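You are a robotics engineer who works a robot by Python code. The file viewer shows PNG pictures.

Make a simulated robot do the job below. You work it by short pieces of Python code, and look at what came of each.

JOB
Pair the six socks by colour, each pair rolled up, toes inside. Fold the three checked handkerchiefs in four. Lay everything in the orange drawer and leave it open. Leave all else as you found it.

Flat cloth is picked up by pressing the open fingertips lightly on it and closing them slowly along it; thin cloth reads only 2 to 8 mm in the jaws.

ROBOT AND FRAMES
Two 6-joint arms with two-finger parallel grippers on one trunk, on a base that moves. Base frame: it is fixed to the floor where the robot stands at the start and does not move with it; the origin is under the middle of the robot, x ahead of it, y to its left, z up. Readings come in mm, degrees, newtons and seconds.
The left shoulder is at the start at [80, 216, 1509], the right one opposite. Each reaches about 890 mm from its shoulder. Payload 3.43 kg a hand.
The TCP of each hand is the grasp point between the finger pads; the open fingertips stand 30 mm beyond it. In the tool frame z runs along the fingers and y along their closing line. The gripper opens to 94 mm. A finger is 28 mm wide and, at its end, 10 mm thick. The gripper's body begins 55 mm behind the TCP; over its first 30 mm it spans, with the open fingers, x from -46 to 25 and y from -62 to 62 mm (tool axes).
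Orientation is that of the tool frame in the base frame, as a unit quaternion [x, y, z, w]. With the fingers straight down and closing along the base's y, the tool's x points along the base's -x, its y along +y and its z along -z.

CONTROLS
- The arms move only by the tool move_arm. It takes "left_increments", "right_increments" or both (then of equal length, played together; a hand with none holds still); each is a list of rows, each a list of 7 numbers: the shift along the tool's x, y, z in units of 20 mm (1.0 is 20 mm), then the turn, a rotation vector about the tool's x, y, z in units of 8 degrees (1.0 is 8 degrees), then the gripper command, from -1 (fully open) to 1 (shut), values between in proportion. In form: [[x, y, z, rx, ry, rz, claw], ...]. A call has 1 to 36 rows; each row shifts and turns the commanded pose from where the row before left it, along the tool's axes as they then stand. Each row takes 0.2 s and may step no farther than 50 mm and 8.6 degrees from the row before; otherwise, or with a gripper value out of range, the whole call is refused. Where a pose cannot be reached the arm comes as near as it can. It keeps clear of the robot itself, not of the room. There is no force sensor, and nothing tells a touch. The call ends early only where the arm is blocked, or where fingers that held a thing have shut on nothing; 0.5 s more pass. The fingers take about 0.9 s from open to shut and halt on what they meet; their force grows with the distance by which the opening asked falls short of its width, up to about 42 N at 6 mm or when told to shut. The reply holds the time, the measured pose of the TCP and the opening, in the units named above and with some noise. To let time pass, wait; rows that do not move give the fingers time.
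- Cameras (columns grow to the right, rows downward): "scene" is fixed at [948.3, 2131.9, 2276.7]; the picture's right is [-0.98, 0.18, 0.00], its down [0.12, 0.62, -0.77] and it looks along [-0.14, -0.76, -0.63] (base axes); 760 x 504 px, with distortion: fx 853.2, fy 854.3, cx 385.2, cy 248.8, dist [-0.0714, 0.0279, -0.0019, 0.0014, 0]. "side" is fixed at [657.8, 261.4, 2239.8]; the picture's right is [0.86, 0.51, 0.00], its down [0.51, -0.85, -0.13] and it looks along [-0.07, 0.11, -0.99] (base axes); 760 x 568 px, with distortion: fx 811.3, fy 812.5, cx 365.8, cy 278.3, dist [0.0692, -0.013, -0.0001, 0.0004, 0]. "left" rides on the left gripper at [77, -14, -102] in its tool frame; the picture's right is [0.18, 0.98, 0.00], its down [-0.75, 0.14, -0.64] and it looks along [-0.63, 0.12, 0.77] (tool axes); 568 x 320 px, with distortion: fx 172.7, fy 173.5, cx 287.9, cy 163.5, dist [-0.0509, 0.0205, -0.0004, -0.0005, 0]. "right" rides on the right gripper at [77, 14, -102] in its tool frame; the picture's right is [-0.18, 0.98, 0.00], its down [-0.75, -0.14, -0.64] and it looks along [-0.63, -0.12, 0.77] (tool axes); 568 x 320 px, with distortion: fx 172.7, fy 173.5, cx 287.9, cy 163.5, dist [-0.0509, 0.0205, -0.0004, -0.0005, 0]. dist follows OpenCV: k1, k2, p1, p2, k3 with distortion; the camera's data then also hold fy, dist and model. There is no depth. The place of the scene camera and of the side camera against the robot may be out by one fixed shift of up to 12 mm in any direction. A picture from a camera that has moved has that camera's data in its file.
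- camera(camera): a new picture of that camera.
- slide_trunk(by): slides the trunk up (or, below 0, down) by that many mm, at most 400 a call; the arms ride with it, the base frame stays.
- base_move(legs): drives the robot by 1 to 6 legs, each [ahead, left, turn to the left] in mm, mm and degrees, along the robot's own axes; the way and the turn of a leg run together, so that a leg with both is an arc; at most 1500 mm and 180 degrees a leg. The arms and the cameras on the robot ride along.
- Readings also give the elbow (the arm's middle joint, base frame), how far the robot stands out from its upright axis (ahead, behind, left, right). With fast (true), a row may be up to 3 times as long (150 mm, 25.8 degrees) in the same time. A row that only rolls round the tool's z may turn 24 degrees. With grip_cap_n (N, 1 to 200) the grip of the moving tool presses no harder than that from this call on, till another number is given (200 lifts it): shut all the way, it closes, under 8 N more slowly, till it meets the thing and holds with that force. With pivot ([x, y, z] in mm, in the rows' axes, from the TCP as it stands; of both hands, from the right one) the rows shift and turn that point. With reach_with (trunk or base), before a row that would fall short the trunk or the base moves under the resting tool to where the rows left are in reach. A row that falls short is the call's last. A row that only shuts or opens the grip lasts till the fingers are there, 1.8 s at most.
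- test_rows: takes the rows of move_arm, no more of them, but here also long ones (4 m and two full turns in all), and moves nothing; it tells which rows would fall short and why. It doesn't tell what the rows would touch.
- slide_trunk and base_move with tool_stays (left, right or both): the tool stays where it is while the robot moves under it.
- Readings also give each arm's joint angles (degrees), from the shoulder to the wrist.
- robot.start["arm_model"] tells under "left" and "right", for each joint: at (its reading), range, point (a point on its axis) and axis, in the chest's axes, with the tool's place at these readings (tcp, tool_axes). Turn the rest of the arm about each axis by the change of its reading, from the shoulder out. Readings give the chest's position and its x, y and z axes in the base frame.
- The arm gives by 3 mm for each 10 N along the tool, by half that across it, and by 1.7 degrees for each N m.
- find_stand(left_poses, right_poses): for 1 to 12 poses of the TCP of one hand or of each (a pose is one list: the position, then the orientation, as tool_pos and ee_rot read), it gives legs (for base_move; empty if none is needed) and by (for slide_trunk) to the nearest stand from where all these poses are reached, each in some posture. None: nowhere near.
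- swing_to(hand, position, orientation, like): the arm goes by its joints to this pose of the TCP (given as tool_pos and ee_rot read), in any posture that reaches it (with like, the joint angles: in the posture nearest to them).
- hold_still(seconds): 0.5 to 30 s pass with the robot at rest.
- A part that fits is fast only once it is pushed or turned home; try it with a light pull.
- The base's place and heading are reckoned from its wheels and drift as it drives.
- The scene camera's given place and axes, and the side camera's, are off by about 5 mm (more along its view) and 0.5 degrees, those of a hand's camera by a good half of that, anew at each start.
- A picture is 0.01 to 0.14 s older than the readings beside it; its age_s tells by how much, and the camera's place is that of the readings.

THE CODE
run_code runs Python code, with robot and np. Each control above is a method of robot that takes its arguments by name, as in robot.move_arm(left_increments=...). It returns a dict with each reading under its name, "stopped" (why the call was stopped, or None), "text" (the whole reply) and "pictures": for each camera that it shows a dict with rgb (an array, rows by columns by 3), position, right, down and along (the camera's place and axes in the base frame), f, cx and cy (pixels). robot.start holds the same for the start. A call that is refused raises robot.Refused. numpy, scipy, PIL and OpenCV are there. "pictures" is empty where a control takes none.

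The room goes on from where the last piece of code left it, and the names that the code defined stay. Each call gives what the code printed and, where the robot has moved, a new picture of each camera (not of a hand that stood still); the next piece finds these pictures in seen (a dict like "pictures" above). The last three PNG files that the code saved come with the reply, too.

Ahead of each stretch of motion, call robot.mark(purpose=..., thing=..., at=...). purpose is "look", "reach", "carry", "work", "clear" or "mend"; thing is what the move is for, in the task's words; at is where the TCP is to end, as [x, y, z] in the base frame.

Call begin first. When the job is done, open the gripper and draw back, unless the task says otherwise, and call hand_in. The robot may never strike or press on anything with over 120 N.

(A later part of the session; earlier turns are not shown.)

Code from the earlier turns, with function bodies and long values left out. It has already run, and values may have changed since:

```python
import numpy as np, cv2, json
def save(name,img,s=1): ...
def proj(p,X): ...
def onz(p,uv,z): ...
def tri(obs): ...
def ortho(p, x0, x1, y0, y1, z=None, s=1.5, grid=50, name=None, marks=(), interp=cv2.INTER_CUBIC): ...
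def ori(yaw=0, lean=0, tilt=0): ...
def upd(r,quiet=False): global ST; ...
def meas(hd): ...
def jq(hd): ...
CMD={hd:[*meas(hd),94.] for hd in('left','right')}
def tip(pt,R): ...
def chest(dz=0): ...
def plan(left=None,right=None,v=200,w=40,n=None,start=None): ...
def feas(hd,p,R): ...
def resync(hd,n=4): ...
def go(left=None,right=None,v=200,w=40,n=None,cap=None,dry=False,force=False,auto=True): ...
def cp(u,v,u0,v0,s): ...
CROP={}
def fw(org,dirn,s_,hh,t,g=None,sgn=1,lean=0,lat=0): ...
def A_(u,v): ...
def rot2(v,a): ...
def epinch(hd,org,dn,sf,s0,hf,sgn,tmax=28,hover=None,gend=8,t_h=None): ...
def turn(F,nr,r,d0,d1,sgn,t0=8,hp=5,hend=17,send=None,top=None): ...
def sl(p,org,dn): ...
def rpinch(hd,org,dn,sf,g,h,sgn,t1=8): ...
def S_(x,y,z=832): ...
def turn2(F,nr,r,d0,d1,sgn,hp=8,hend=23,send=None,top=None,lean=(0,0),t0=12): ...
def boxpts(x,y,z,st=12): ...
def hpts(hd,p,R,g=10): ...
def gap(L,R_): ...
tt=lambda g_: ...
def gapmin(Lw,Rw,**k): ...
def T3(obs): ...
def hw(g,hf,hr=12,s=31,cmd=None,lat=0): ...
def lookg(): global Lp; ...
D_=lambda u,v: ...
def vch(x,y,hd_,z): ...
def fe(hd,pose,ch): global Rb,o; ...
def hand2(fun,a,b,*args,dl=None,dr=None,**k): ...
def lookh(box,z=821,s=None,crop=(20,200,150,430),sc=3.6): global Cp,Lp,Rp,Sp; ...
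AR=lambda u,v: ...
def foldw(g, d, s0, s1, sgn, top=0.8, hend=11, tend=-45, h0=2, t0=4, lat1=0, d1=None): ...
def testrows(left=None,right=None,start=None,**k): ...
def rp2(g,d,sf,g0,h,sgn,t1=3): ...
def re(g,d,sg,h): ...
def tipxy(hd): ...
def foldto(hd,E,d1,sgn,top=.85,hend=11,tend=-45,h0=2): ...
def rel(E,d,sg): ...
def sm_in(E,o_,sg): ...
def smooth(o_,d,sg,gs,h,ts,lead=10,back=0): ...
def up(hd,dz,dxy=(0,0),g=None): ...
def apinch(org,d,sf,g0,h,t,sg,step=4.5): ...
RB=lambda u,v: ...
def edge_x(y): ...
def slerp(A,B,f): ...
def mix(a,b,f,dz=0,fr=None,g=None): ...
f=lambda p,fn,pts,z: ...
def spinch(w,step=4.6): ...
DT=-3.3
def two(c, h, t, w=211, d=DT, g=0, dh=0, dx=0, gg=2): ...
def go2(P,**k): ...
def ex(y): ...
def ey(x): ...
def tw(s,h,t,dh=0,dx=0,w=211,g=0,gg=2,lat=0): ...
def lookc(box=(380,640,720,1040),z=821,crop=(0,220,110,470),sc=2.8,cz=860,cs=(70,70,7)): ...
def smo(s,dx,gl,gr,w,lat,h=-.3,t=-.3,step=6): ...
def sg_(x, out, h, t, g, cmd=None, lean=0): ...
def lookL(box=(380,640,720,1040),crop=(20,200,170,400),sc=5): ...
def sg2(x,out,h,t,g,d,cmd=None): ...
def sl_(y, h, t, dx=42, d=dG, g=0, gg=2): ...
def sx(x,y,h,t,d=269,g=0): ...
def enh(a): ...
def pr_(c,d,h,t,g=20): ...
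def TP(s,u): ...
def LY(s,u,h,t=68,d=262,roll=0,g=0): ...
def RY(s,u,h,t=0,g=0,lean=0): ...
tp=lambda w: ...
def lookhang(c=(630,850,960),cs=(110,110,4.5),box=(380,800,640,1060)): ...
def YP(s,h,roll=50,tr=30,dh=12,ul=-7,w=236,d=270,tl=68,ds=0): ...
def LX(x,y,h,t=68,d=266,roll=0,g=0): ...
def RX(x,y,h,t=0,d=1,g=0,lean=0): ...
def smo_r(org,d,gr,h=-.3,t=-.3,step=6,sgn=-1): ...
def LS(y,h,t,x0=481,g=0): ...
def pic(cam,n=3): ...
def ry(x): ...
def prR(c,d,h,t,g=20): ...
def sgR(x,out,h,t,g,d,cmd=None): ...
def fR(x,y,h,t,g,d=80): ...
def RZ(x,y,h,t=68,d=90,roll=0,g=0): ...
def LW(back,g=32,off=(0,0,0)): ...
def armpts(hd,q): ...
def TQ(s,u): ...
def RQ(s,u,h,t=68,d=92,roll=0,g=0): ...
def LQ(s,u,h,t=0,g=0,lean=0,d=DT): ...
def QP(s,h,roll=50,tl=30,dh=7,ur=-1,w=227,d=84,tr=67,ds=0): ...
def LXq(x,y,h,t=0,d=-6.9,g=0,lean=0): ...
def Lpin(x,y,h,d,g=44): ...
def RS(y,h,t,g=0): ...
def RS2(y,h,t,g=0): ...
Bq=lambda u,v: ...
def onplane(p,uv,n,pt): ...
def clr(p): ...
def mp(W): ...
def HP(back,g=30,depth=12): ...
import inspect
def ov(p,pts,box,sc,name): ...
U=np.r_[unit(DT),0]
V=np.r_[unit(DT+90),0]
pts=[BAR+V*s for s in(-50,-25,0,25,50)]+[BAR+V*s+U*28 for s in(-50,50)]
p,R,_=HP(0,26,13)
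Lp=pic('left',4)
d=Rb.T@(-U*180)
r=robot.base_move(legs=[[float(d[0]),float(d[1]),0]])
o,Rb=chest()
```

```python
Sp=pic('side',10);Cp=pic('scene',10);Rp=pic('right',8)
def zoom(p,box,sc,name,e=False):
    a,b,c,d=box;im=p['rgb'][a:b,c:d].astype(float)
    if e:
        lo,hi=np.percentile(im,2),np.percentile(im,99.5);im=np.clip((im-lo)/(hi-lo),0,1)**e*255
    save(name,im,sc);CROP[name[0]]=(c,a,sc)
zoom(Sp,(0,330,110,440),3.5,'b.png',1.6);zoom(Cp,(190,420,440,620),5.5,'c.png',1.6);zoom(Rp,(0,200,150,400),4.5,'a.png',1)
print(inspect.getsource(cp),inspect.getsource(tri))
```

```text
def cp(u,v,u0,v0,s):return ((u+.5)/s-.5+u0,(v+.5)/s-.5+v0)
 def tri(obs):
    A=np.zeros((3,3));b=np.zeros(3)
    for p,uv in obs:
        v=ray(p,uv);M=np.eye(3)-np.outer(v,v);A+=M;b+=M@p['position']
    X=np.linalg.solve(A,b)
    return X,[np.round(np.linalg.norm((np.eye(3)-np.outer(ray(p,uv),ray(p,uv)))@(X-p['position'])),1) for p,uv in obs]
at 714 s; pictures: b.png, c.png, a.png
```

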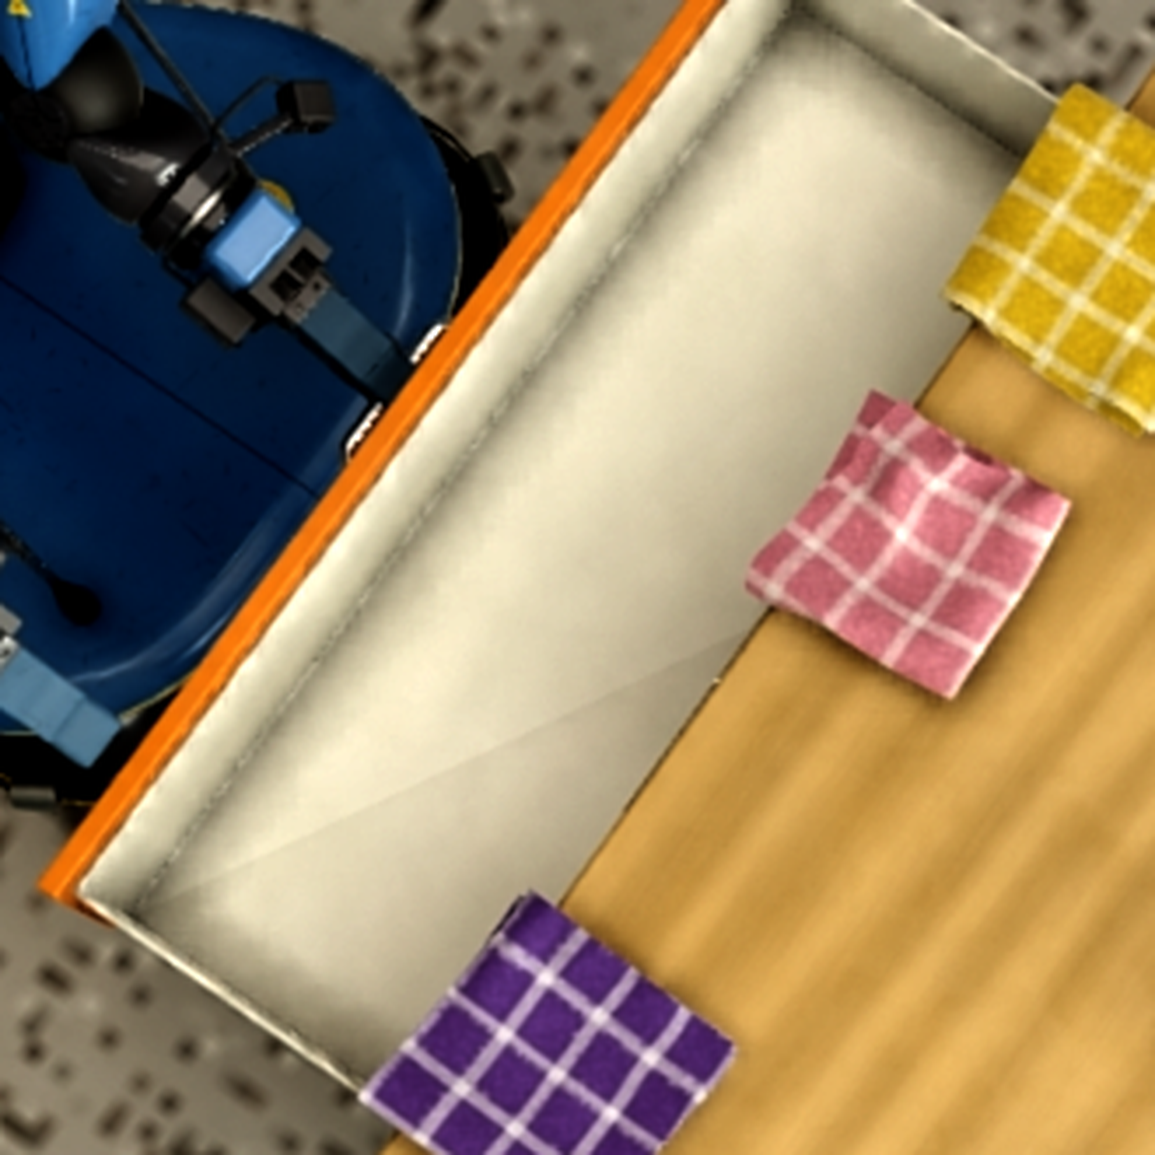

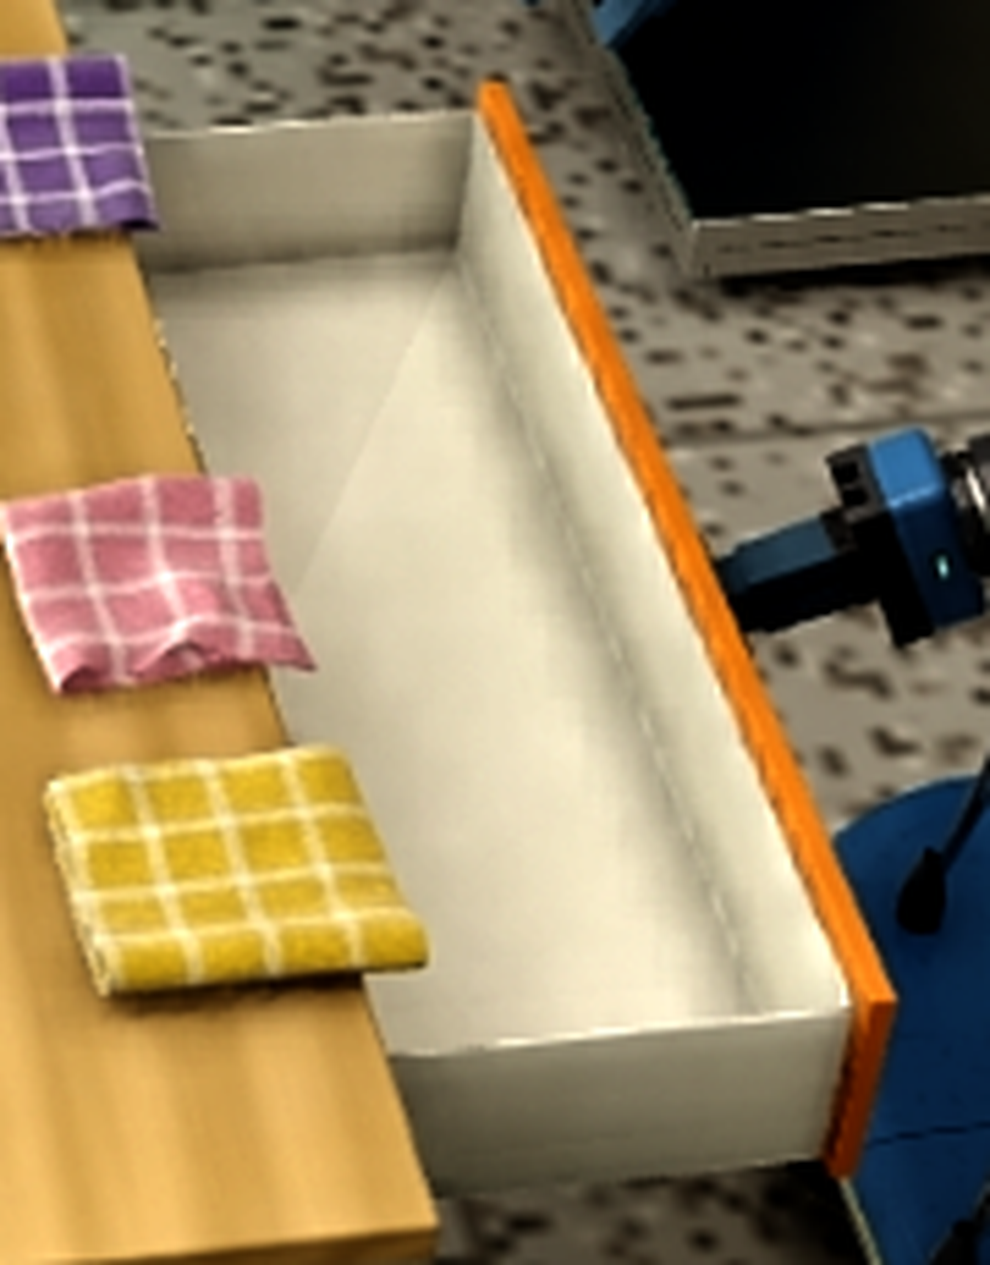

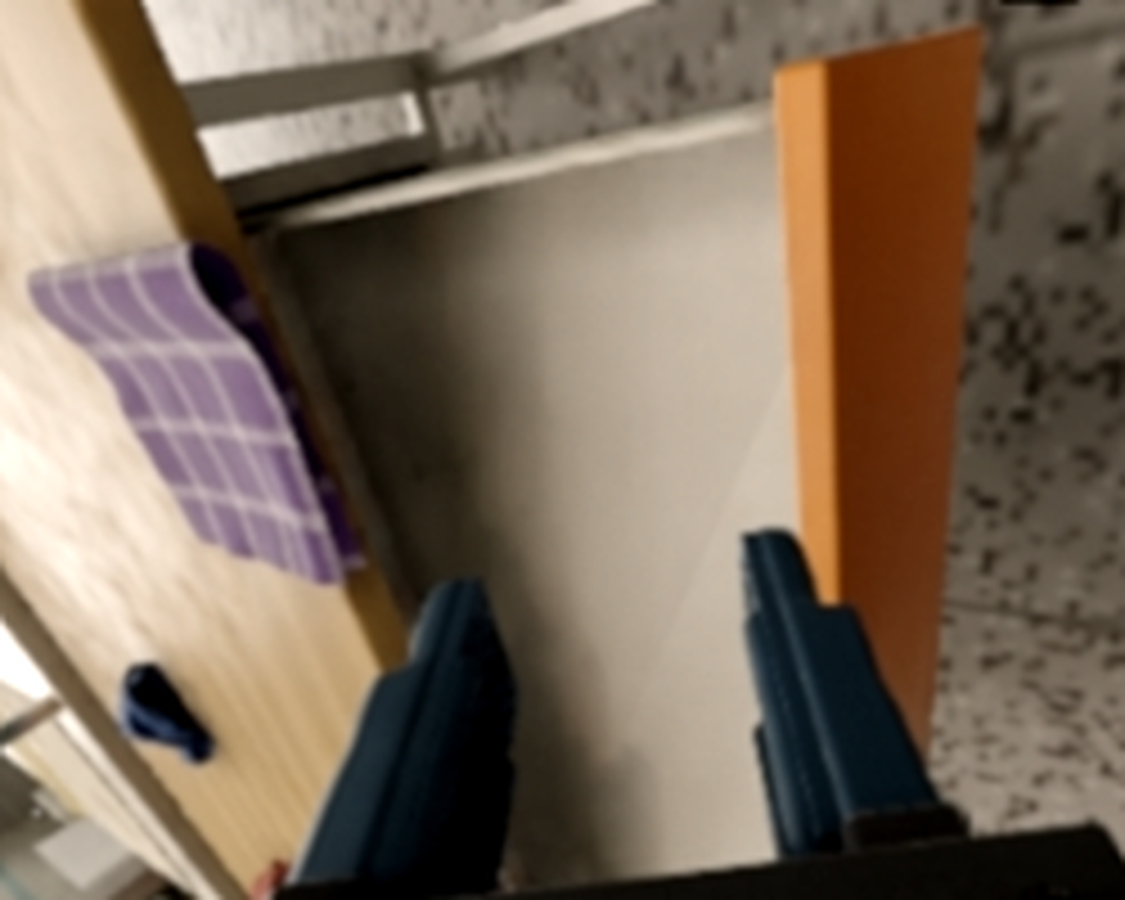

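```python
B=lambda u,v:cp(u,v,110,0,3.5);C=lambda u,v:cp(u,v,440,190,5.5);A=lambda u,v:cp(u,v,150,0,4.5)
print('front-right outer top',tri([(Sp,B(38,887)),(Cp,C(502,81))]))
print(' with hand cam',tri([(Sp,B(38,887)),(Cp,C(502,81)),(Rp,A(828,60))]))
print('front-right inner top',tri([(Sp,B(66,905)),(Cp,C(480,83))]))
print('wall top front right',tri([(Sp,B(82,890)),(Cp,C(480,112))]))
print('floor front right',tri([(Sp,B(135,910)),(Cp,C(456,250))]))
for z in(660,670,680,690):
    print(z,'floor FL',onz(Sp,B(797,15),z).round(1),'FR',onz(Sp,B(135,910),z).round(1),'L back',onz(Sp,B(1020,158),z).round(1),'scene FR',onz(Cp,C(456,250),z).round(1),onz(Cp,C(160,272),z).round(1),'front seam',onz(Sp,B(500,415),z).round(1),onz(Cp,C(620,660),z).round(1))
for z in(770,780,790):
    print(z,'top L',onz(Sp,B(910,0),z).round(1),onz(Sp,B(1060,103),z).round(1),'scene',onz(Cp,C(846,1005),z).round(1),onz(Cp,C(400,1054),z).round(1),'top R',onz(Sp,B(360,1090),z).round(1),onz(Cp,C(150,136),z).round(1))
print('front-left outer top',onz(Cp,C(895,997),790))
for k in [(40,272),(190,243),(330,583)]:print(onz(Rp,A(*k),826))
print('table edge',onz(Rp,A(75,0),820),onz(Rp,A(380,670),820),[ex(y-6.3)+1.5 for y in(150,380)])
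```

```text
front-right outer top (array([159.5, 222.9, 787.1]), [np.float64(2.2), np.float64(2.2)])
 with hand cam (array([162.1, 223.6, 790.8]), [np.float64(1.3), np.float64(4.3), np.float64(3.2)])
front-right inner top (array([174.3, 222.8, 786.9]), [np.float64(4.7), np.float64(4.7)])
wall top front right (array([175. , 233.2, 775.9]), [np.float64(3.2), np.float64(3.2)])
floor front right (array([178.5, 237.4, 686.3]), [np.float64(1.3), np.float64(1.3)])
660 floor FL [214.5 880.  660. ] FR [171.8 236.9 660. ] L back [370.3 873.7 660. ] scene FR [164.4 205.9 660. ] [330.6 193.8 660. ] front seam [193.6 586.6 660. ] [184.1 537.2 660. ]
670 floor FL [217.3 876.  670. ] FR [174.8 237.  670. ] L back [372.2 869.8 670. ] scene FR [169.2 217.7 670. ] [334.4 205.7 670. ] front seam [196.5 584.6 670. ] [188.8 547.  670. ]
680 floor FL [220.1 872.1 680. ] FR [177.9 237.1 680. ] L back [374.  865.9 680. ] scene FR [174.1 229.6 680. ] [338.2 217.7 680. ] front seam [199.4 582.5 680. ] [193.5 556.8 680. ]
690 floor FL [222.9 868.2 690. ] FR [181.  237.2 690. ] L back [375.8 862.  690. ] scene FR [178.9 241.5 690. ] [342.  229.6 690. ] front seam [202.4 580.4 690. ] [198.2 566.6 690. ]
770 top L [293.5 875.8 770. ] [393.1 868.4 770. ] scene [211.1 870.1 770. ] [408.8 859.9 770. ] top R [356.7 219.3 770. ] [347.8 212.4 770. ]
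780 top L [296.  871.6 780. ] [394.9 864.3 780. ] scene [215.9 878.4 780. ] [412.4 868.3 780. ] top R [358.7 219.5 780. ] [351.8 225.1 780. ]
790 top L [298.5 867.4 790. ] [396.7 860.1 790. ] scene [220.8 886.7 790. ] [415.9 876.7 790. ] top R [360.8 219.8 790. ] [355.8 237.7 790. ]
front-left outer top [198.5 886.5 790. ]
[519.9 208.5 826. ]
[384.4 217.4 826. ]
[403.6 352.8 826. ]
table edge [393.8 152.1 820. ] [409.  406.5 820. ] [392.4449, 405.5549]
at 714 s; pictures: none, as the robot has not moved
```

```python
resync('left');resync('right');CMD['left'][2]=0
print(CMD['left'][0],CMD['right'][0],CMD['right'][2])
DO=np.array([178.5,237.,0]);ZF=686.;DW=633.
def dw(u,v,h=0):return DO+U*u+V*v+[0,0,ZF+h]
def duv(P):Q=np.atleast_2d(P)-DO;return np.c_[Q@U,Q@V,Q[:,2]-ZF]
BOX={'front':([-18,-14,-20],[0,DW+14,105]),'rwall':([0,-5,0],[400,0,92]),'lwall':([0,DW,0],[400,DW+5,92]),'top':([219,-135,112],[800,765,134]),'apron':([236,-100,90],[260,730,112]),'floor':([0,0,-10],[500,DW,0]),'handle':([-52,265,22],[-18,375,40])}
def bd(P):
    Q=duv(P);out={}
    for k,(a,b) in BOX.items():
        d=np.maximum(np.maximum(np.array(a)-Q,Q-np.array(b)),0);out[k]=np.linalg.norm(d,axis=1).min()
    return out
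def pclr(Lw=None,Rw=None,n=None,skip=()):
    paths,rows=plan(Lw,Rw,n=n)
    for hd in paths:
        res=[bd(hpts(hd,*q)) for q in paths[hd]]
        print(hd,{k:(round(min(x[k] for x in res)),int(np.argmin([x[k] for x in res]))) for k in BOX if k not in skip})
print(duv([[398,280,820],[429,790,820],meas('left')[0]+17*meas('left')[1][:,2]]))
EG=lambda y,s,h,t,g,sgn:fw((ex(y-6.3)+1.5,y),DT,s,h,t,g,sgn)
for nm,hd,w in[('purple','right',EG(281,-4,3,72,46,-1)),('yellow','left',EG(790,-4,3,72,46,1)),('pink','left',EG(595,-4,3,72,46,1))]:
    print(nm,feas(hd,w[0],w[1]),{k:round(v) for k,v in bd(hpts(hd,*w)).items()})
def DP(u,v,h,t,g,yaw=0,lean=0):R=ori(DT+yaw,lean,t);return (tip(dw(u,v,h),R),R,g)
for dz in(0,-130):
    o,Rb=chest();o=o+[0,0,dz]
    for hd,w in[('right',DP(120,30,130,-20,0)),('right',DP(120,140,12,-25,0)),('left',DP(120,610,130,20,0)),('left',DP(120,490,12,25,0)),('left',DP(120,355,12,25,0))]:
        print(dz,hd,feas(hd,w[0],w[1]),{k:round(v) for k,v in bd(hpts(hd,*w)).items()})
o,Rb=chest()
```

```text
[138.  558.  722.7] [153.9 300.9 915.3] 46.0
[[216.7  55.6 134. ]
 [218.3 566.5 134. ]
 [-43.6 317.2  30.7]]
purple ([4, 7, 55, -21, 10, -71], np.float64(0.3), 1076) {'front': 49, 'rwall': 34, 'lwall': 530, 'top': 12, 'apron': 29, 'floor': 104, 'handle': 194}
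yellow ([9, 8, 53, -41, 13, -52], np.float64(0.0), 1079) {'front': 48, 'rwall': 521, 'lwall': 43, 'top': 12, 'apron': 29, 'floor': 104, 'handle': 180}
pink ([-23, 13, 47, -116, -23, 35], np.float64(0.0), 1087) {'front': 49, 'rwall': 325, 'lwall': 169, 'top': 12, 'apron': 29, 'floor': 104, 'handle': 107}
0 right ([-3, 20, 64, -20, -86, 5], np.float64(0.1), 1105) {'front': 108, 'rwall': 46, 'lwall': 518, 'top': 76, 'apron': 103, 'floor': 126, 'handle': 238}
0 right ([-18, 43, 2, -26, -56, 35], np.float64(37.9), 1191) {'front': 20, 'rwall': 122, 'lwall': 367, 'top': 53, 'apron': 70, 'floor': 7, 'handle': 87}
0 left ([2, 21, 63, -20, -84, 0], np.float64(0.0), 1107) {'front': 108, 'rwall': 524, 'lwall': 44, 'top': 76, 'apron': 103, 'floor': 126, 'handle': 238}
0 left ([-15, 42, 2, -28, -54, 32], np.float64(33.3), 1189) {'front': 20, 'rwall': 364, 'lwall': 125, 'top': 53, 'apron': 70, 'floor': 7, 'handle': 82}
0 left ([-29, 32, 30, -20, -73, 35], np.float64(62.4), 1144) {'front': 20, 'rwall': 234, 'lwall': 259, 'top': 53, 'apron': 70, 'floor': 7, 'handle': 75}
-130 right ([-3, 20, 88, -21, -108, -3], np.float64(0.0), 974) {'front': 108, 'rwall': 46, 'lwall': 518, 'top': 76, 'apron': 103, 'floor': 126, 'handle': 238}
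-130 right ([-18, 25, 57, -24, -91, 20], np.float64(0.0), 990) {'front': 20, 'rwall': 122, 'lwall': 367, 'top': 53, 'apron': 70, 'floor': 7, 'handle': 87}
-130 left ([2, 21, 87, -21, -106, -8], np.float64(0.0), 976) {'front': 108, 'rwall': 524, 'lwall': 44, 'top': 76, 'apron': 103, 'floor': 126, 'handle': 238}
-130 left ([-15, 24, 59, -24, -90, 16], np.float64(0.0), 985) {'front': 20, 'rwall': 364, 'lwall': 125, 'top': 53, 'apron': 70, 'floor': 7, 'handle': 82}
-130 left ([-29, 36, 38, -22, -87, 32], np.float64(0.0), 1031) {'front': 20, 'rwall': 234, 'lwall': 259, 'top': 53, 'apron': 70, 'floor': 7, 'handle': 75}
at 714 s; pictures: none, as the robot has not moved
```

```python
print([j['range'] for j in robot.start['arm_model']['left']['joints']] if 'joints' in robot.start['arm_model']['left'] else robot.start['arm_model']['left'].keys())
for dz in(-130,-160,-190):
    o,Rb=chest();o=o+[0,0,dz]
    for nm,hd,w in[('purple','right',EG(281,-4,3,72,46,-1)),('yellow','left',EG(790,-4,3,72,46,1)),('pink','left',EG(595,-4,3,72,46,1)),('hangR','right',DP(120,30,150,-10,0)),('hangL','left',DP(120,610,150,10,0)),('hangL2','left',DP(120,470,150,10,0))]:
        print(dz,nm,feas(hd,w[0],w[1]))
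o,Rb=chest()
p,R=CMD['left'][:2]
L=[(p-30*R[:,2],R,30),(p+[-32,25,80],R,36),(p+[10,110,165],slerp(R,EG(790,-70,40,55,46,1)[1],.6),42),EG(790,-75,40,55,46,1)]
Rw=[up('right',0),up('right',0),mix(tuple(CMD['right']),EG(281,-75,40,55,46,-1),.35),EG(281,-75,40,55,46,-1)]
n=[2,2,3,5]
pclr(L,Rw,n);testrows(L,Rw,n=n);print(gapmin(L,Rw,n=n));go(L,Rw,n=n,dry=True)
```

```text
dict_keys(['at', 'range', 'point', 'axis', 'slides', 'tcp', 'tool_axes'])
-130 purple ([4, -2, 91, 12, -17, -103], np.float64(0.0), 938)
-130 yellow ([9, 0, 89, 27, -19, -119], np.float64(0.0), 939)
-130 pink ([-23, 3, 85, -51, -27, -35], np.float64(0.2), 942)
-130 hangR ([2, 21, 92, -11, -113, -5], np.float64(0.0), 977)
-130 hangL ([6, 22, 90, -11, -111, -11], np.float64(0.0), 981)
-130 hangL2 ([-10, 23, 89, -11, -113, 6], np.float64(0.0), 982)
-160 purple ([4, -2, 96, 10, -23, -100], np.float64(0.0), 908)
-160 yellow ([9, -1, 95, 22, -24, -113], np.float64(0.0), 909)
-160 pink ([-23, 3, 91, -44, -31, -43], np.float64(0.0), 912)
-160 hangR ([2, 23, 95, -11, -115, -6], np.float64(11.3), 952)
-160 hangL ([6, 24, 93, -11, -115, -12], np.float64(2.8), 955)
-160 hangL2 ([-10, 24, 93, -11, -115, 5], np.float64(16.0), 957)
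-190 purple ([4, -2, 102, 8, -28, -98], np.float64(0.0), 878)
-190 yellow ([9, -1, 100, 18, -29, -109], np.float64(0.0), 879)
-190 pink ([-23, 3, 96, -39, -35, -50], np.float64(0.0), 882)
-190 hangR ([2, 25, 98, -12, -115, -7], np.float64(35.5), 928)
-190 hangL ([6, 26, 96, -11, -115, -13], np.float64(26.4), 931)
-190 hangL2 ([-10, 26, 96, -12, -115, 3], np.float64(40.1), 933)
left {'front': (18, 0), 'rwall': (295, 0), 'lwall': (75, 14), 'top': (86, 14), 'apron': (113, 14), 'floor': (51, 0), 'handle': (0, 0)}
right {'front': (68, 7), 'rwall': (68, 14), 'lwall': (536, 14), 'top': (86, 14), 'apron': (113, 14), 'floor': (145, 14), 'handle': (217, 14)}
15 left hand would fall short: row 2 (row 2: the arm would meet the robot's body; short by 17.0 mm and 0.0 degrees; another posture of the arm reaches the last pose; with reach_with the robot looks for a place from which the rows are in reach)
[200. 200. 194. 195. 208. 230. 255. 277. 300. 327. 353. 378. 399. 413. 418.]
left rows 15 err 0.3@10 qmin [ -66.  -31.   46.  -97.  -53. -111.] qmax [ 10.  -3. 107.  17. -22.  45.] dq 26.0 elbowz 1068
right rows 15 err 0.3@13 qmin [  5. -24.  91.   3. -61. -99.] qmax [  5.  -7. 120.   7. -29. -95.] dq 4.0 elbowz 1068
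at 714 s; pictures: scene, side
```

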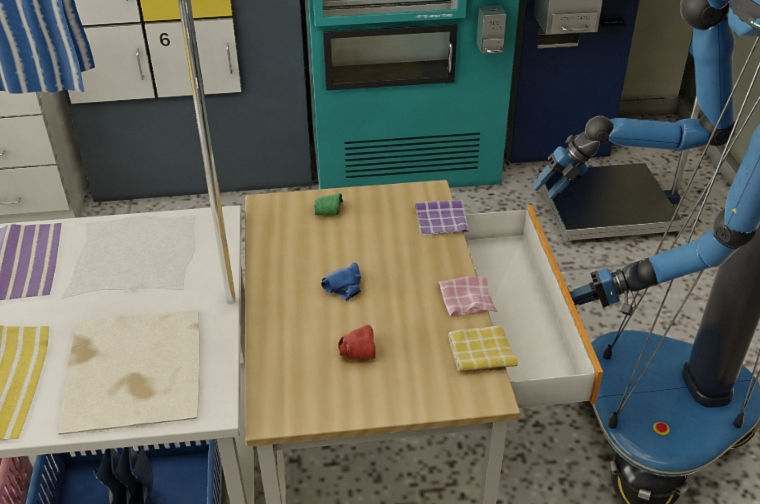

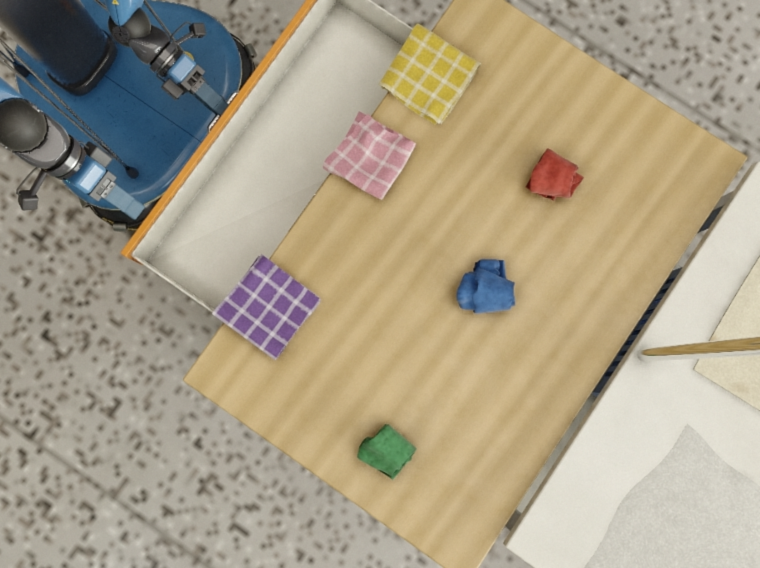

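```python
p,R=CMD['left'][:2];t0=p+30*R[:,2]
def LP(d,t,g,lean=0):Rr=ori(DT-90,lean,t);return (tip(t0+U*d[0]+V*d[1]+[0,0,d[2]],Rr),Rr,g)
L=[LP((-21,4,9),58,30,3),LP((-26,25,70),48,34,2),LP((5,85,140),44,40),EG(790,-75,40,55,46,1)]
Rw=[up('right',0),up('right',0),mix(tuple(CMD['right']),EG(281,-75,40,55,46,-1),.35),EG(281,-75,40,55,46,-1)]
n=[2,2,3,5]
pclr(L,Rw,n);testrows(L,Rw,n=n);print(gapmin(L,Rw,n=n));go(L,Rw,n=n,dry=True)
paths,_=plan(L,Rw,n=n)
for q in paths['left'][:7]:print({k:round(v) for k,v in bd(hpts('left',q[0],q[1],max(q[2],28))).items() if k in('front','handle')},duv(tp(q)).round())
```

```text
left {'front': (14, 0), 'rwall': (292, 0), 'lwall': (75, 13), 'top': (86, 13), 'apron': (113, 13), 'floor': (49, 0), 'handle': (0, 0)}
right {'front': (68, 6), 'rwall': (68, 13), 'lwall': (536, 13), 'top': (86, 13), 'apron': (113, 13), 'floor': (145, 13), 'handle': (217, 13)}
14 every row is in reach
[195. 192. 186. 191. 206. 227. 248. 274. 304. 336. 367. 393. 411. 418.]
left rows 14 err 0.3@2 qmin [ -60.  -24.   52.  -90.  -50. -111.] qmax [ 10.  -5. 109.  17. -30.  37.] dq 18.0 elbowz 1068
right rows 14 err 0.3@12 qmin [  5. -24.  91.   3. -61. -99.] qmax [  5.  -7. 120.   7. -29. -95.] dq 4.0 elbowz 1068
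{'front': 11, 'handle': 0} [[-42. 317.  26.]]
{'front': 20, 'handle': 6} [[-53. 320.  34.]]
{'front': 20, 'handle': 14} [[-55. 328.  60.]]
{'front': 23, 'handle': 41} [[-58. 341.  95.]]
{'front': 40, 'handle': 66} [[-53. 358. 125.]]
{'front': 49, 'handle': 91} [[-41. 379. 152.]]
{'front': 49, 'handle': 103} [[-27. 401. 165.]]
at 714 s; pictures: scene, side
```

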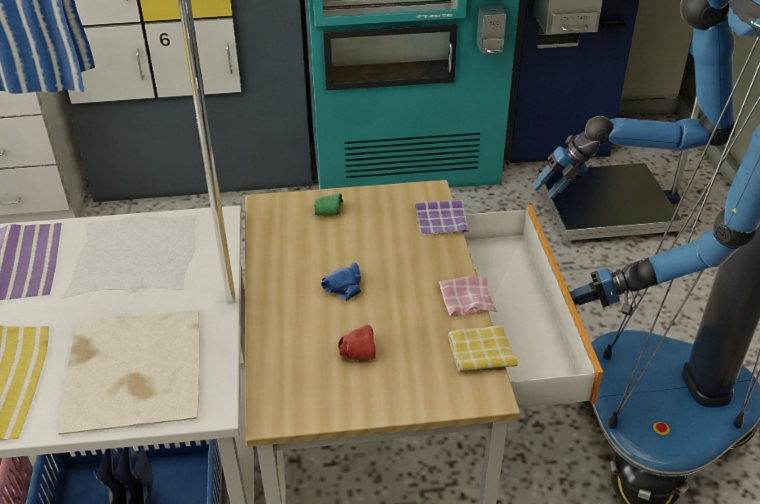

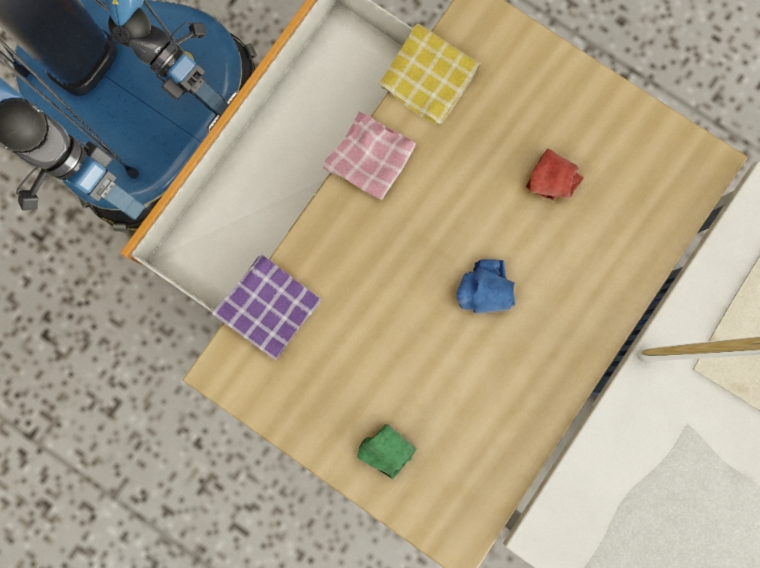

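```python
robot.mark(purpose='clear',thing='handle of the orange drawer',at=L[1][0].round().tolist())
r=go(left=[(p,R,28)],n=[1],auto=False,cap=200)
robot.mark(purpose='reach',thing='yellow and purple checked handkerchiefs',at=L[-1][0].round().tolist())
r=go(L,Rw,n=n)
print(r['stopped'])
r=robot.slide_trunk(by=-120,tool_stays='both');upd(r);print(r['stopped']);resync('left');resync('right');o,Rb=chest();print(o)
CMD['left'][2]=46;CMD['right'][2]=46
print(CMD['left'][0],CMD['right'][0],jq('left'),jq('right'))
lookh((140,560,160,900),z=821,crop=(0,220,130,450),sc=3)
```

```text
left rows 1 err 0.0@0 qmin [ -59.   -1.   42. -100.  -49.   47.] qmax [ -59.   -1.   42. -100.  -49.   47.] dq 0 elbowz 1069
  left t 714.4 [138.  558.2 723.1] dev [0.  0.2 0.4] rot 0.1 open 27.8 q [ -60.   -2.   43. -100.  -50.   47.] chest z 1431.6
left rows 14 err 0.3@2 qmin [ -61.  -24.   52.  -90.  -50. -111.] qmax [ 10.  -5. 109.  17. -30.  37.] dq 18.0 elbowz 1068
right rows 14 err 0.3@13 qmin [  5. -24.  91.   3. -61. -99.] qmax [  5.  -7. 120.   7. -29. -95.] dq 4.0 elbowz 1068
  left t 717.7 [329.7 796.6 877.4] dev [0.2 0.9 0.2] rot 0.2 open 46.8 q [  10.   -6.   90.   17.  -30. -111.] chest z 1431.6
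  right t 717.7 [301.2 286.  877.3] dev [ 0.7 -0.7  0.1] rot 0.2 open 47.2 q [  5.  -7.  91.   7. -29. -99.] chest z 1431.6
None
t 720.2 stopped: None
  left [329.7, 796.6, 877.6] open 46.8 q [9.8, -6.7, 0.0, 111.5, 10.9, -50.9, -103.1]
  right [300.9, 286.4, 877.8] open 47.2 q [4.9, -7.9, 0.0, 112.7, 4.5, -50.1, -95.4]
None
[-236.3  556.4 1314.4]
[329.6 796.2 876.9] [301.4 286.9 876.9] [   9.8   -6.7  111.5   10.9  -50.9 -103.1] [  4.9  -7.9 112.7   4.5 -50.1 -95.4]
at 720 s; pictures: scene, right, left, side, a.png, b.png, c.png
```

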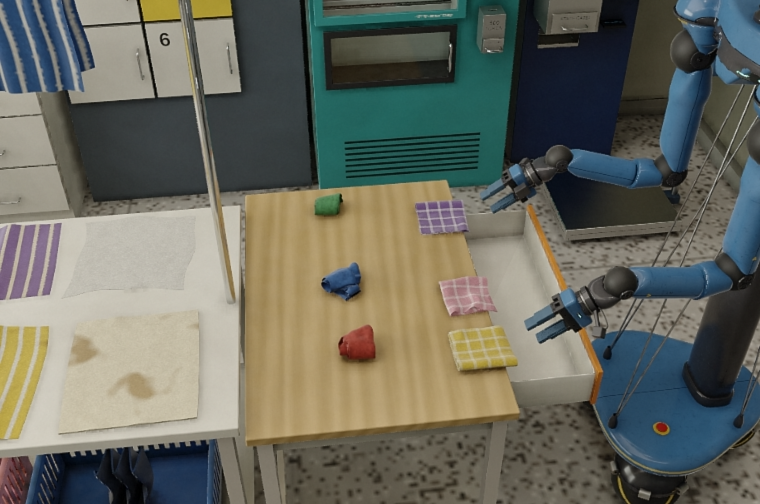

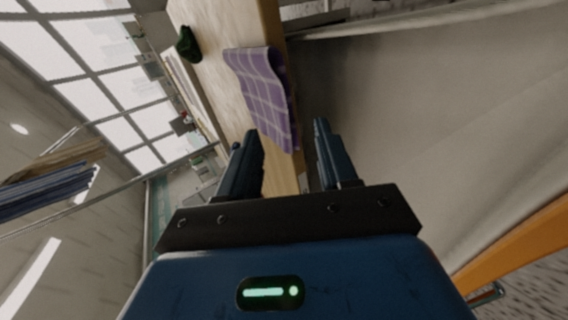

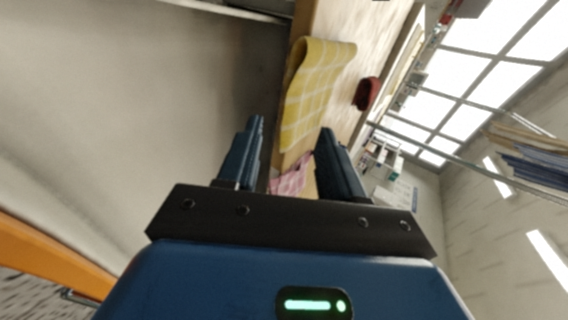

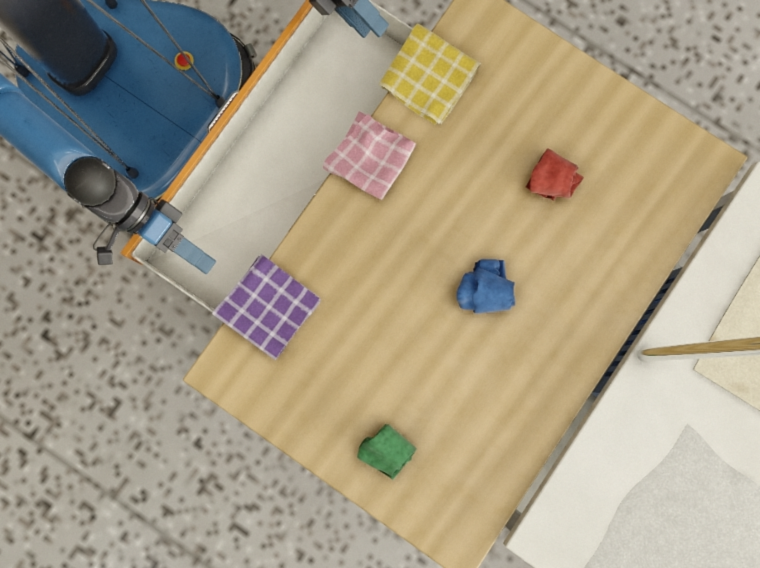

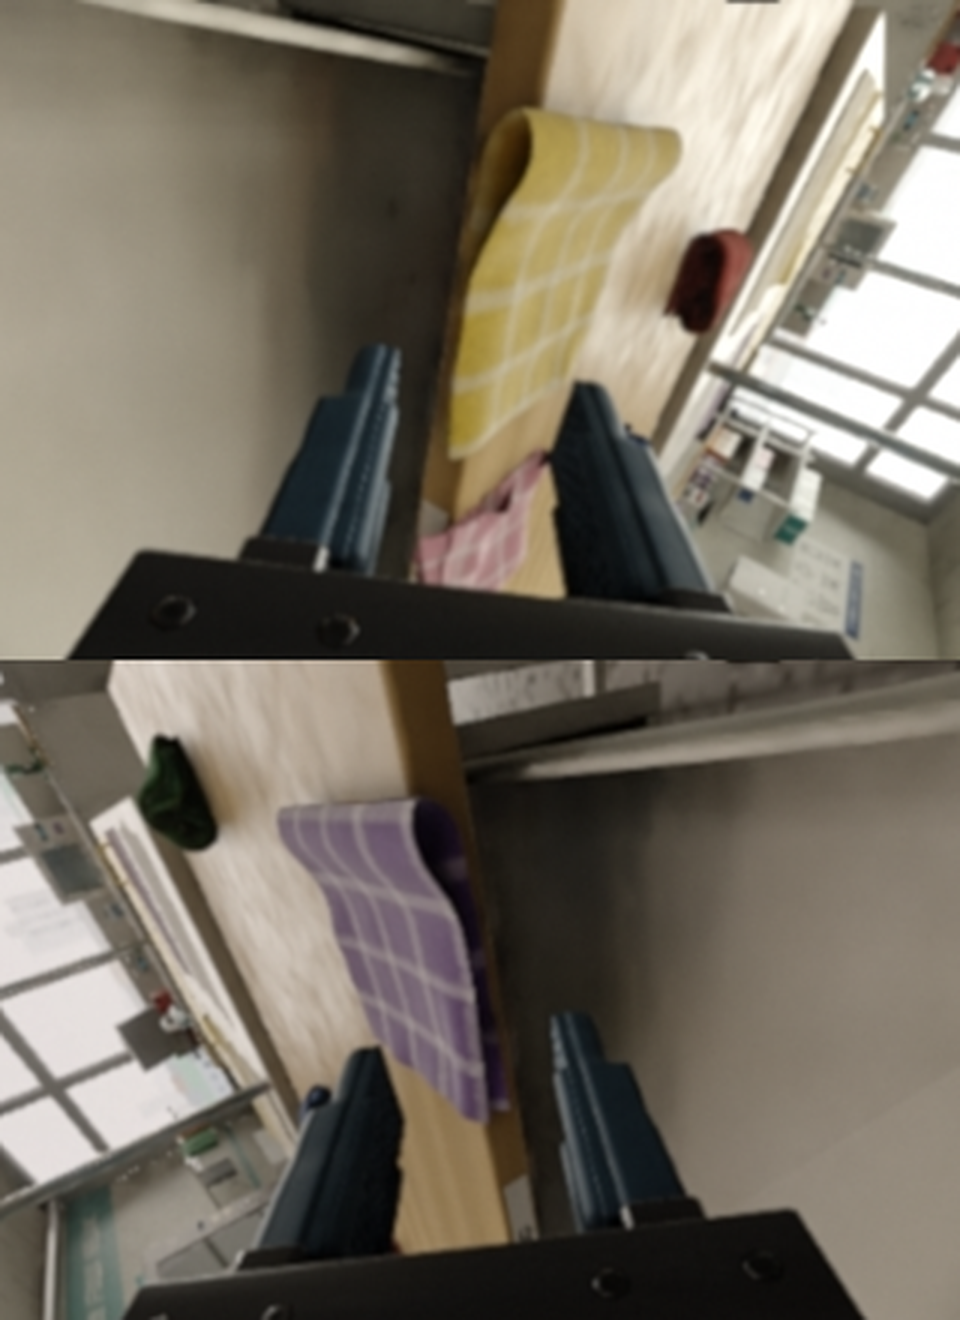

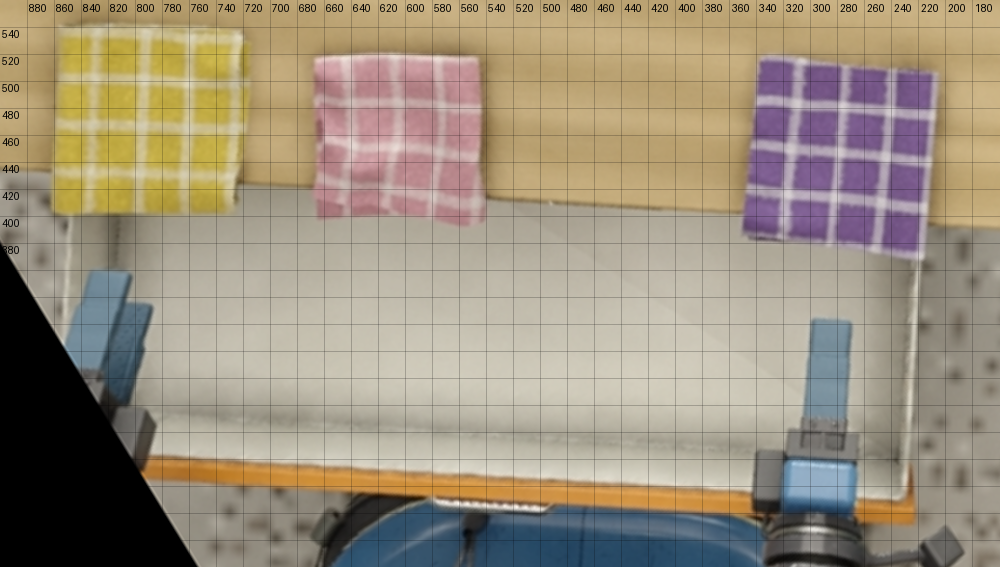

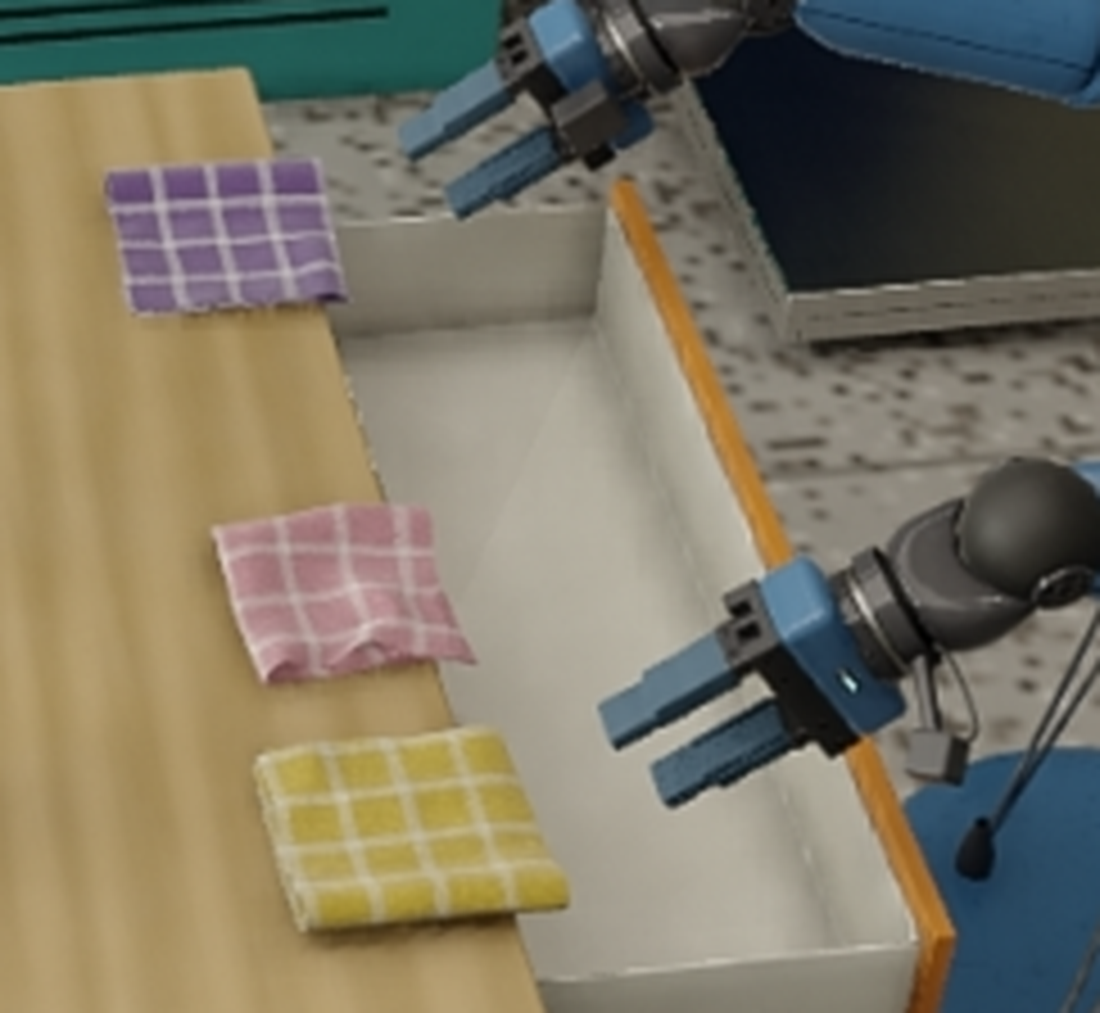

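```python
for nm,p_,fn,pts_ in[('R',Rp,AR,[(383,662),(410,790),(490,1130),(507,1238)]),('L',Lp,A_,[(557,2),(543,106),(457,470),(450,510)])]:
    for k in pts_:
        q=onz(p_,fn(*k),820);print(nm,q.round(1),round(q[0]-(ex(q[1]-6.3)+1.5),1))
a=Lp['rgb'][20:170,240:370];b=Rp['rgb'][20:170,200:330]
save('a.png',np.hstack([a,b]),6)
ortho(Sp,360,440,200,370,z=821,s=6,grid=10,name='b.png');ortho(Sp,380,460,710,880,z=821,s=6,grid=10,name='c.png')
```

```text
R [395.7 181.8 820. ] 1.4
R [398.3 215.6 820. ] 2.1
R [400.7 365.1 820. ] -4.0
R [413.  456.2 820. ] 3.1
L [430.9 884.6 820. ] -3.4
L [434.5 858.7 820. ] 1.7
L [417.3 707.  820. ] -6.9
L [416.7 678.9 820. ] -5.8
at 720 s; pictures: a.png, b.png, c.png
```

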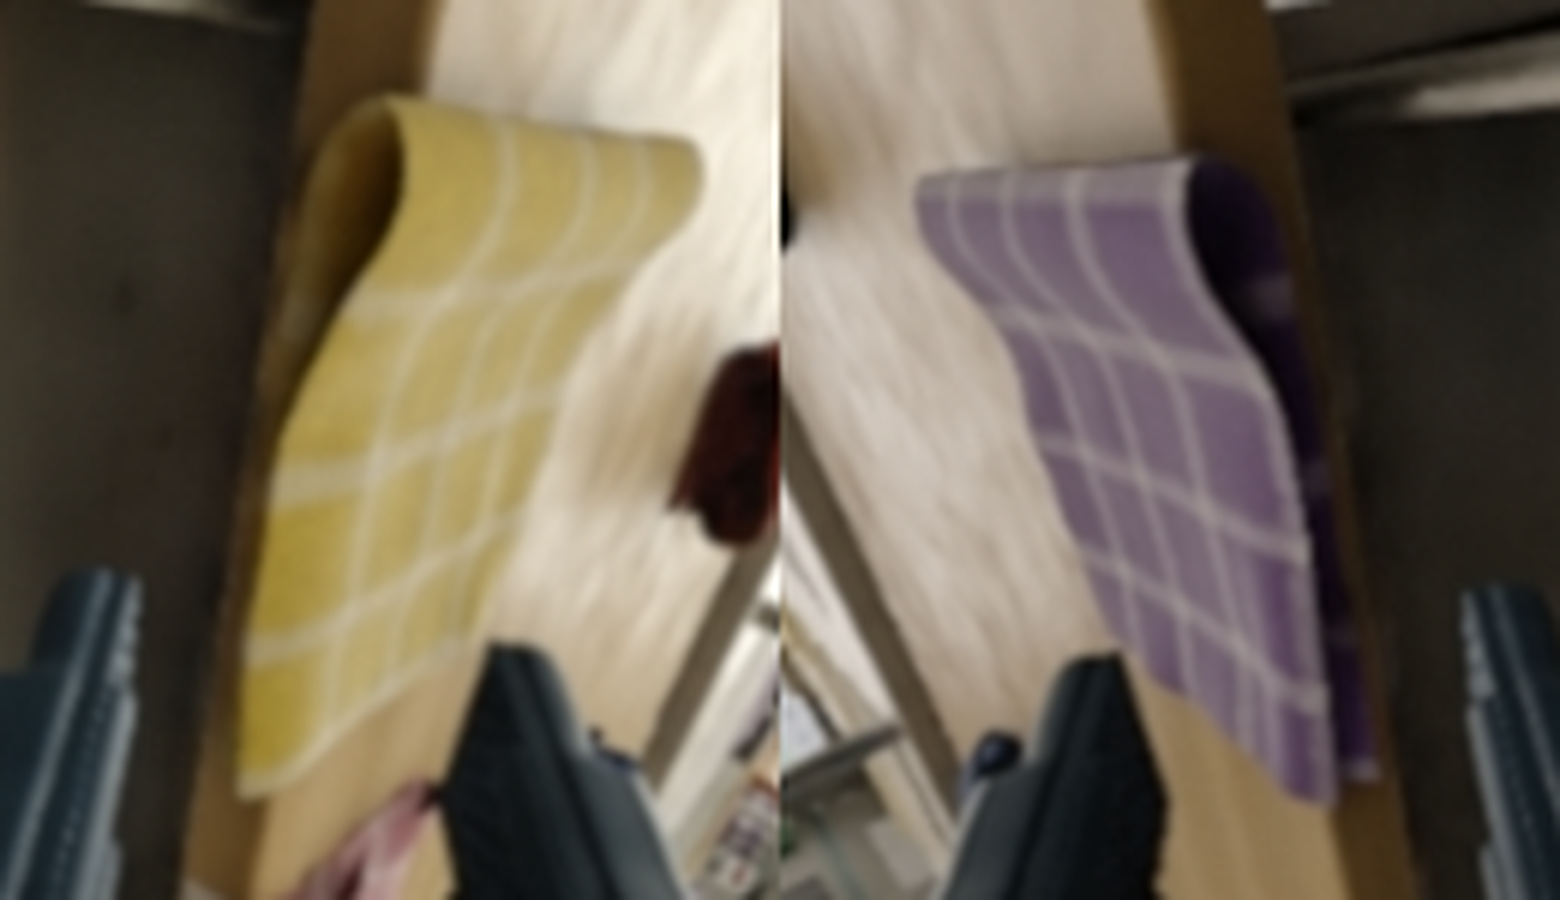

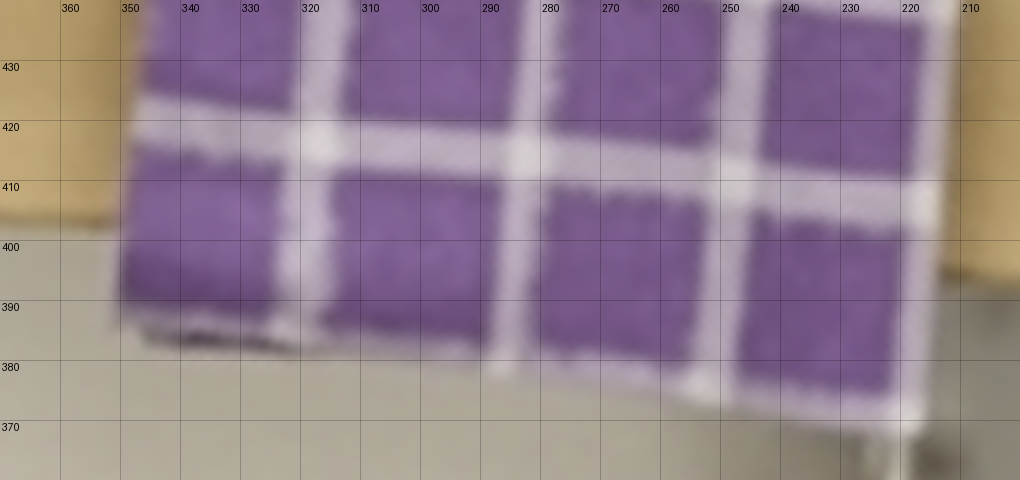

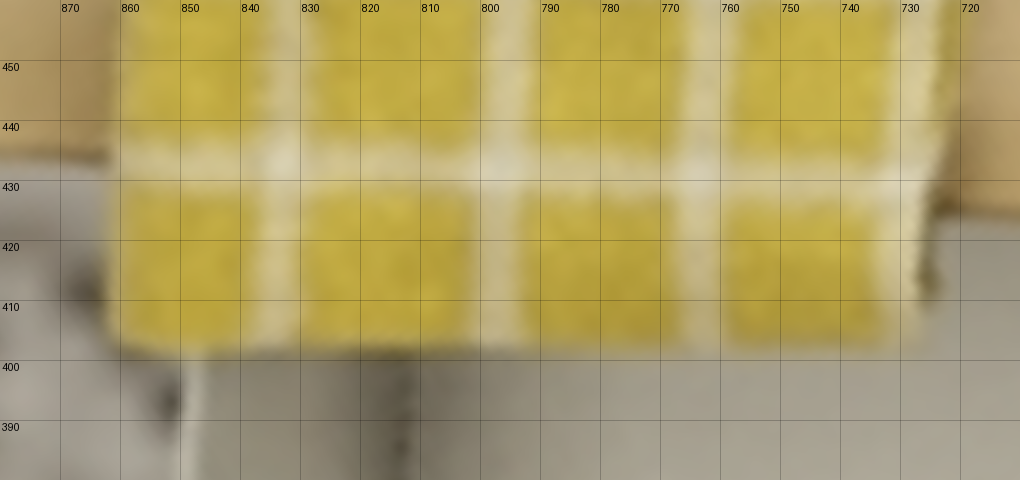

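```python
AL=lambda u,v:cp(u,v,240,20,6);ARr=lambda u,v:cp(u-780,v,200,20,6)
def T2(p_,uv,x,y):return tri([(p_,uv),(Sp,proj(Sp,np.array([x,y,821.])))])
print('yellow mid',T2(Lp,AL(273,487),402,798));print('yellow 763',T2(Lp,AL(247,655),402,763));print('yellow corner',T2(Lp,AL(240,790),403,727))
print('purple top mid',T2(Rp,ARr(1305,548),378,287));print('purple low mid',T2(Rp,ARr(1328,478),378,287));print('purple top 252',T2(Rp,ARr(1265,385),374,253),T2(Rp,ARr(1292,290),374,253))
print('purple corner',T2(Rp,ARr(1335,800),386,351),T2(Rp,ARr(1380,770),383,347))
L=[EG(795,-38,6,70,48,1),EG(795,-4,1,72,48,1)];Rw=[EG(284,-34,6,70,46,-1),EG(284,-3,2,72,46,-1)]
pclr(L,Rw,[3,3]);testrows(L,Rw,n=[3,3])
```

```text
yellow mid (array([402.2, 798.1, 821.3]), [np.float64(0.2), np.float64(0.2)])
yellow 763 (array([401.8, 762.7, 821.2]), [np.float64(0.3), np.float64(0.3)])
yellow corner (array([403.5, 726.4, 823. ]), [np.float64(0.2), np.float64(0.2)])
purple top mid (array([378.9, 286.3, 824.7]), [np.float64(0.6), np.float64(0.6)])
purple low mid (array([378.8, 281.2, 815.8]), [np.float64(6.2), np.float64(6.2)])
purple top 252 (array([375.2, 253.3, 827.5]), [np.float64(0.3), np.float64(0.3)]) (array([374.3, 246.8, 818.2]), [np.float64(6.2), np.float64(6.2)])
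purple corner (array([387.6, 349.9, 827. ]), [np.float64(0.8), np.float64(0.8)]) (array([382.8, 346.1, 815.8]), [np.float64(1.4), np.float64(1.4)])
left {'front': (33, 2), 'rwall': (525, 1), 'lwall': (38, 5), 'top': (12, 5), 'apron': (29, 5), 'floor': (101, 5), 'handle': (181, 2)}
right {'front': (34, 2), 'rwall': (36, 5), 'lwall': (527, 3), 'top': (11, 5), 'apron': (28, 5), 'floor': (103, 5), 'handle': (189, 2)}
6 every row is in reach
at 720 s; pictures: scene, side
```

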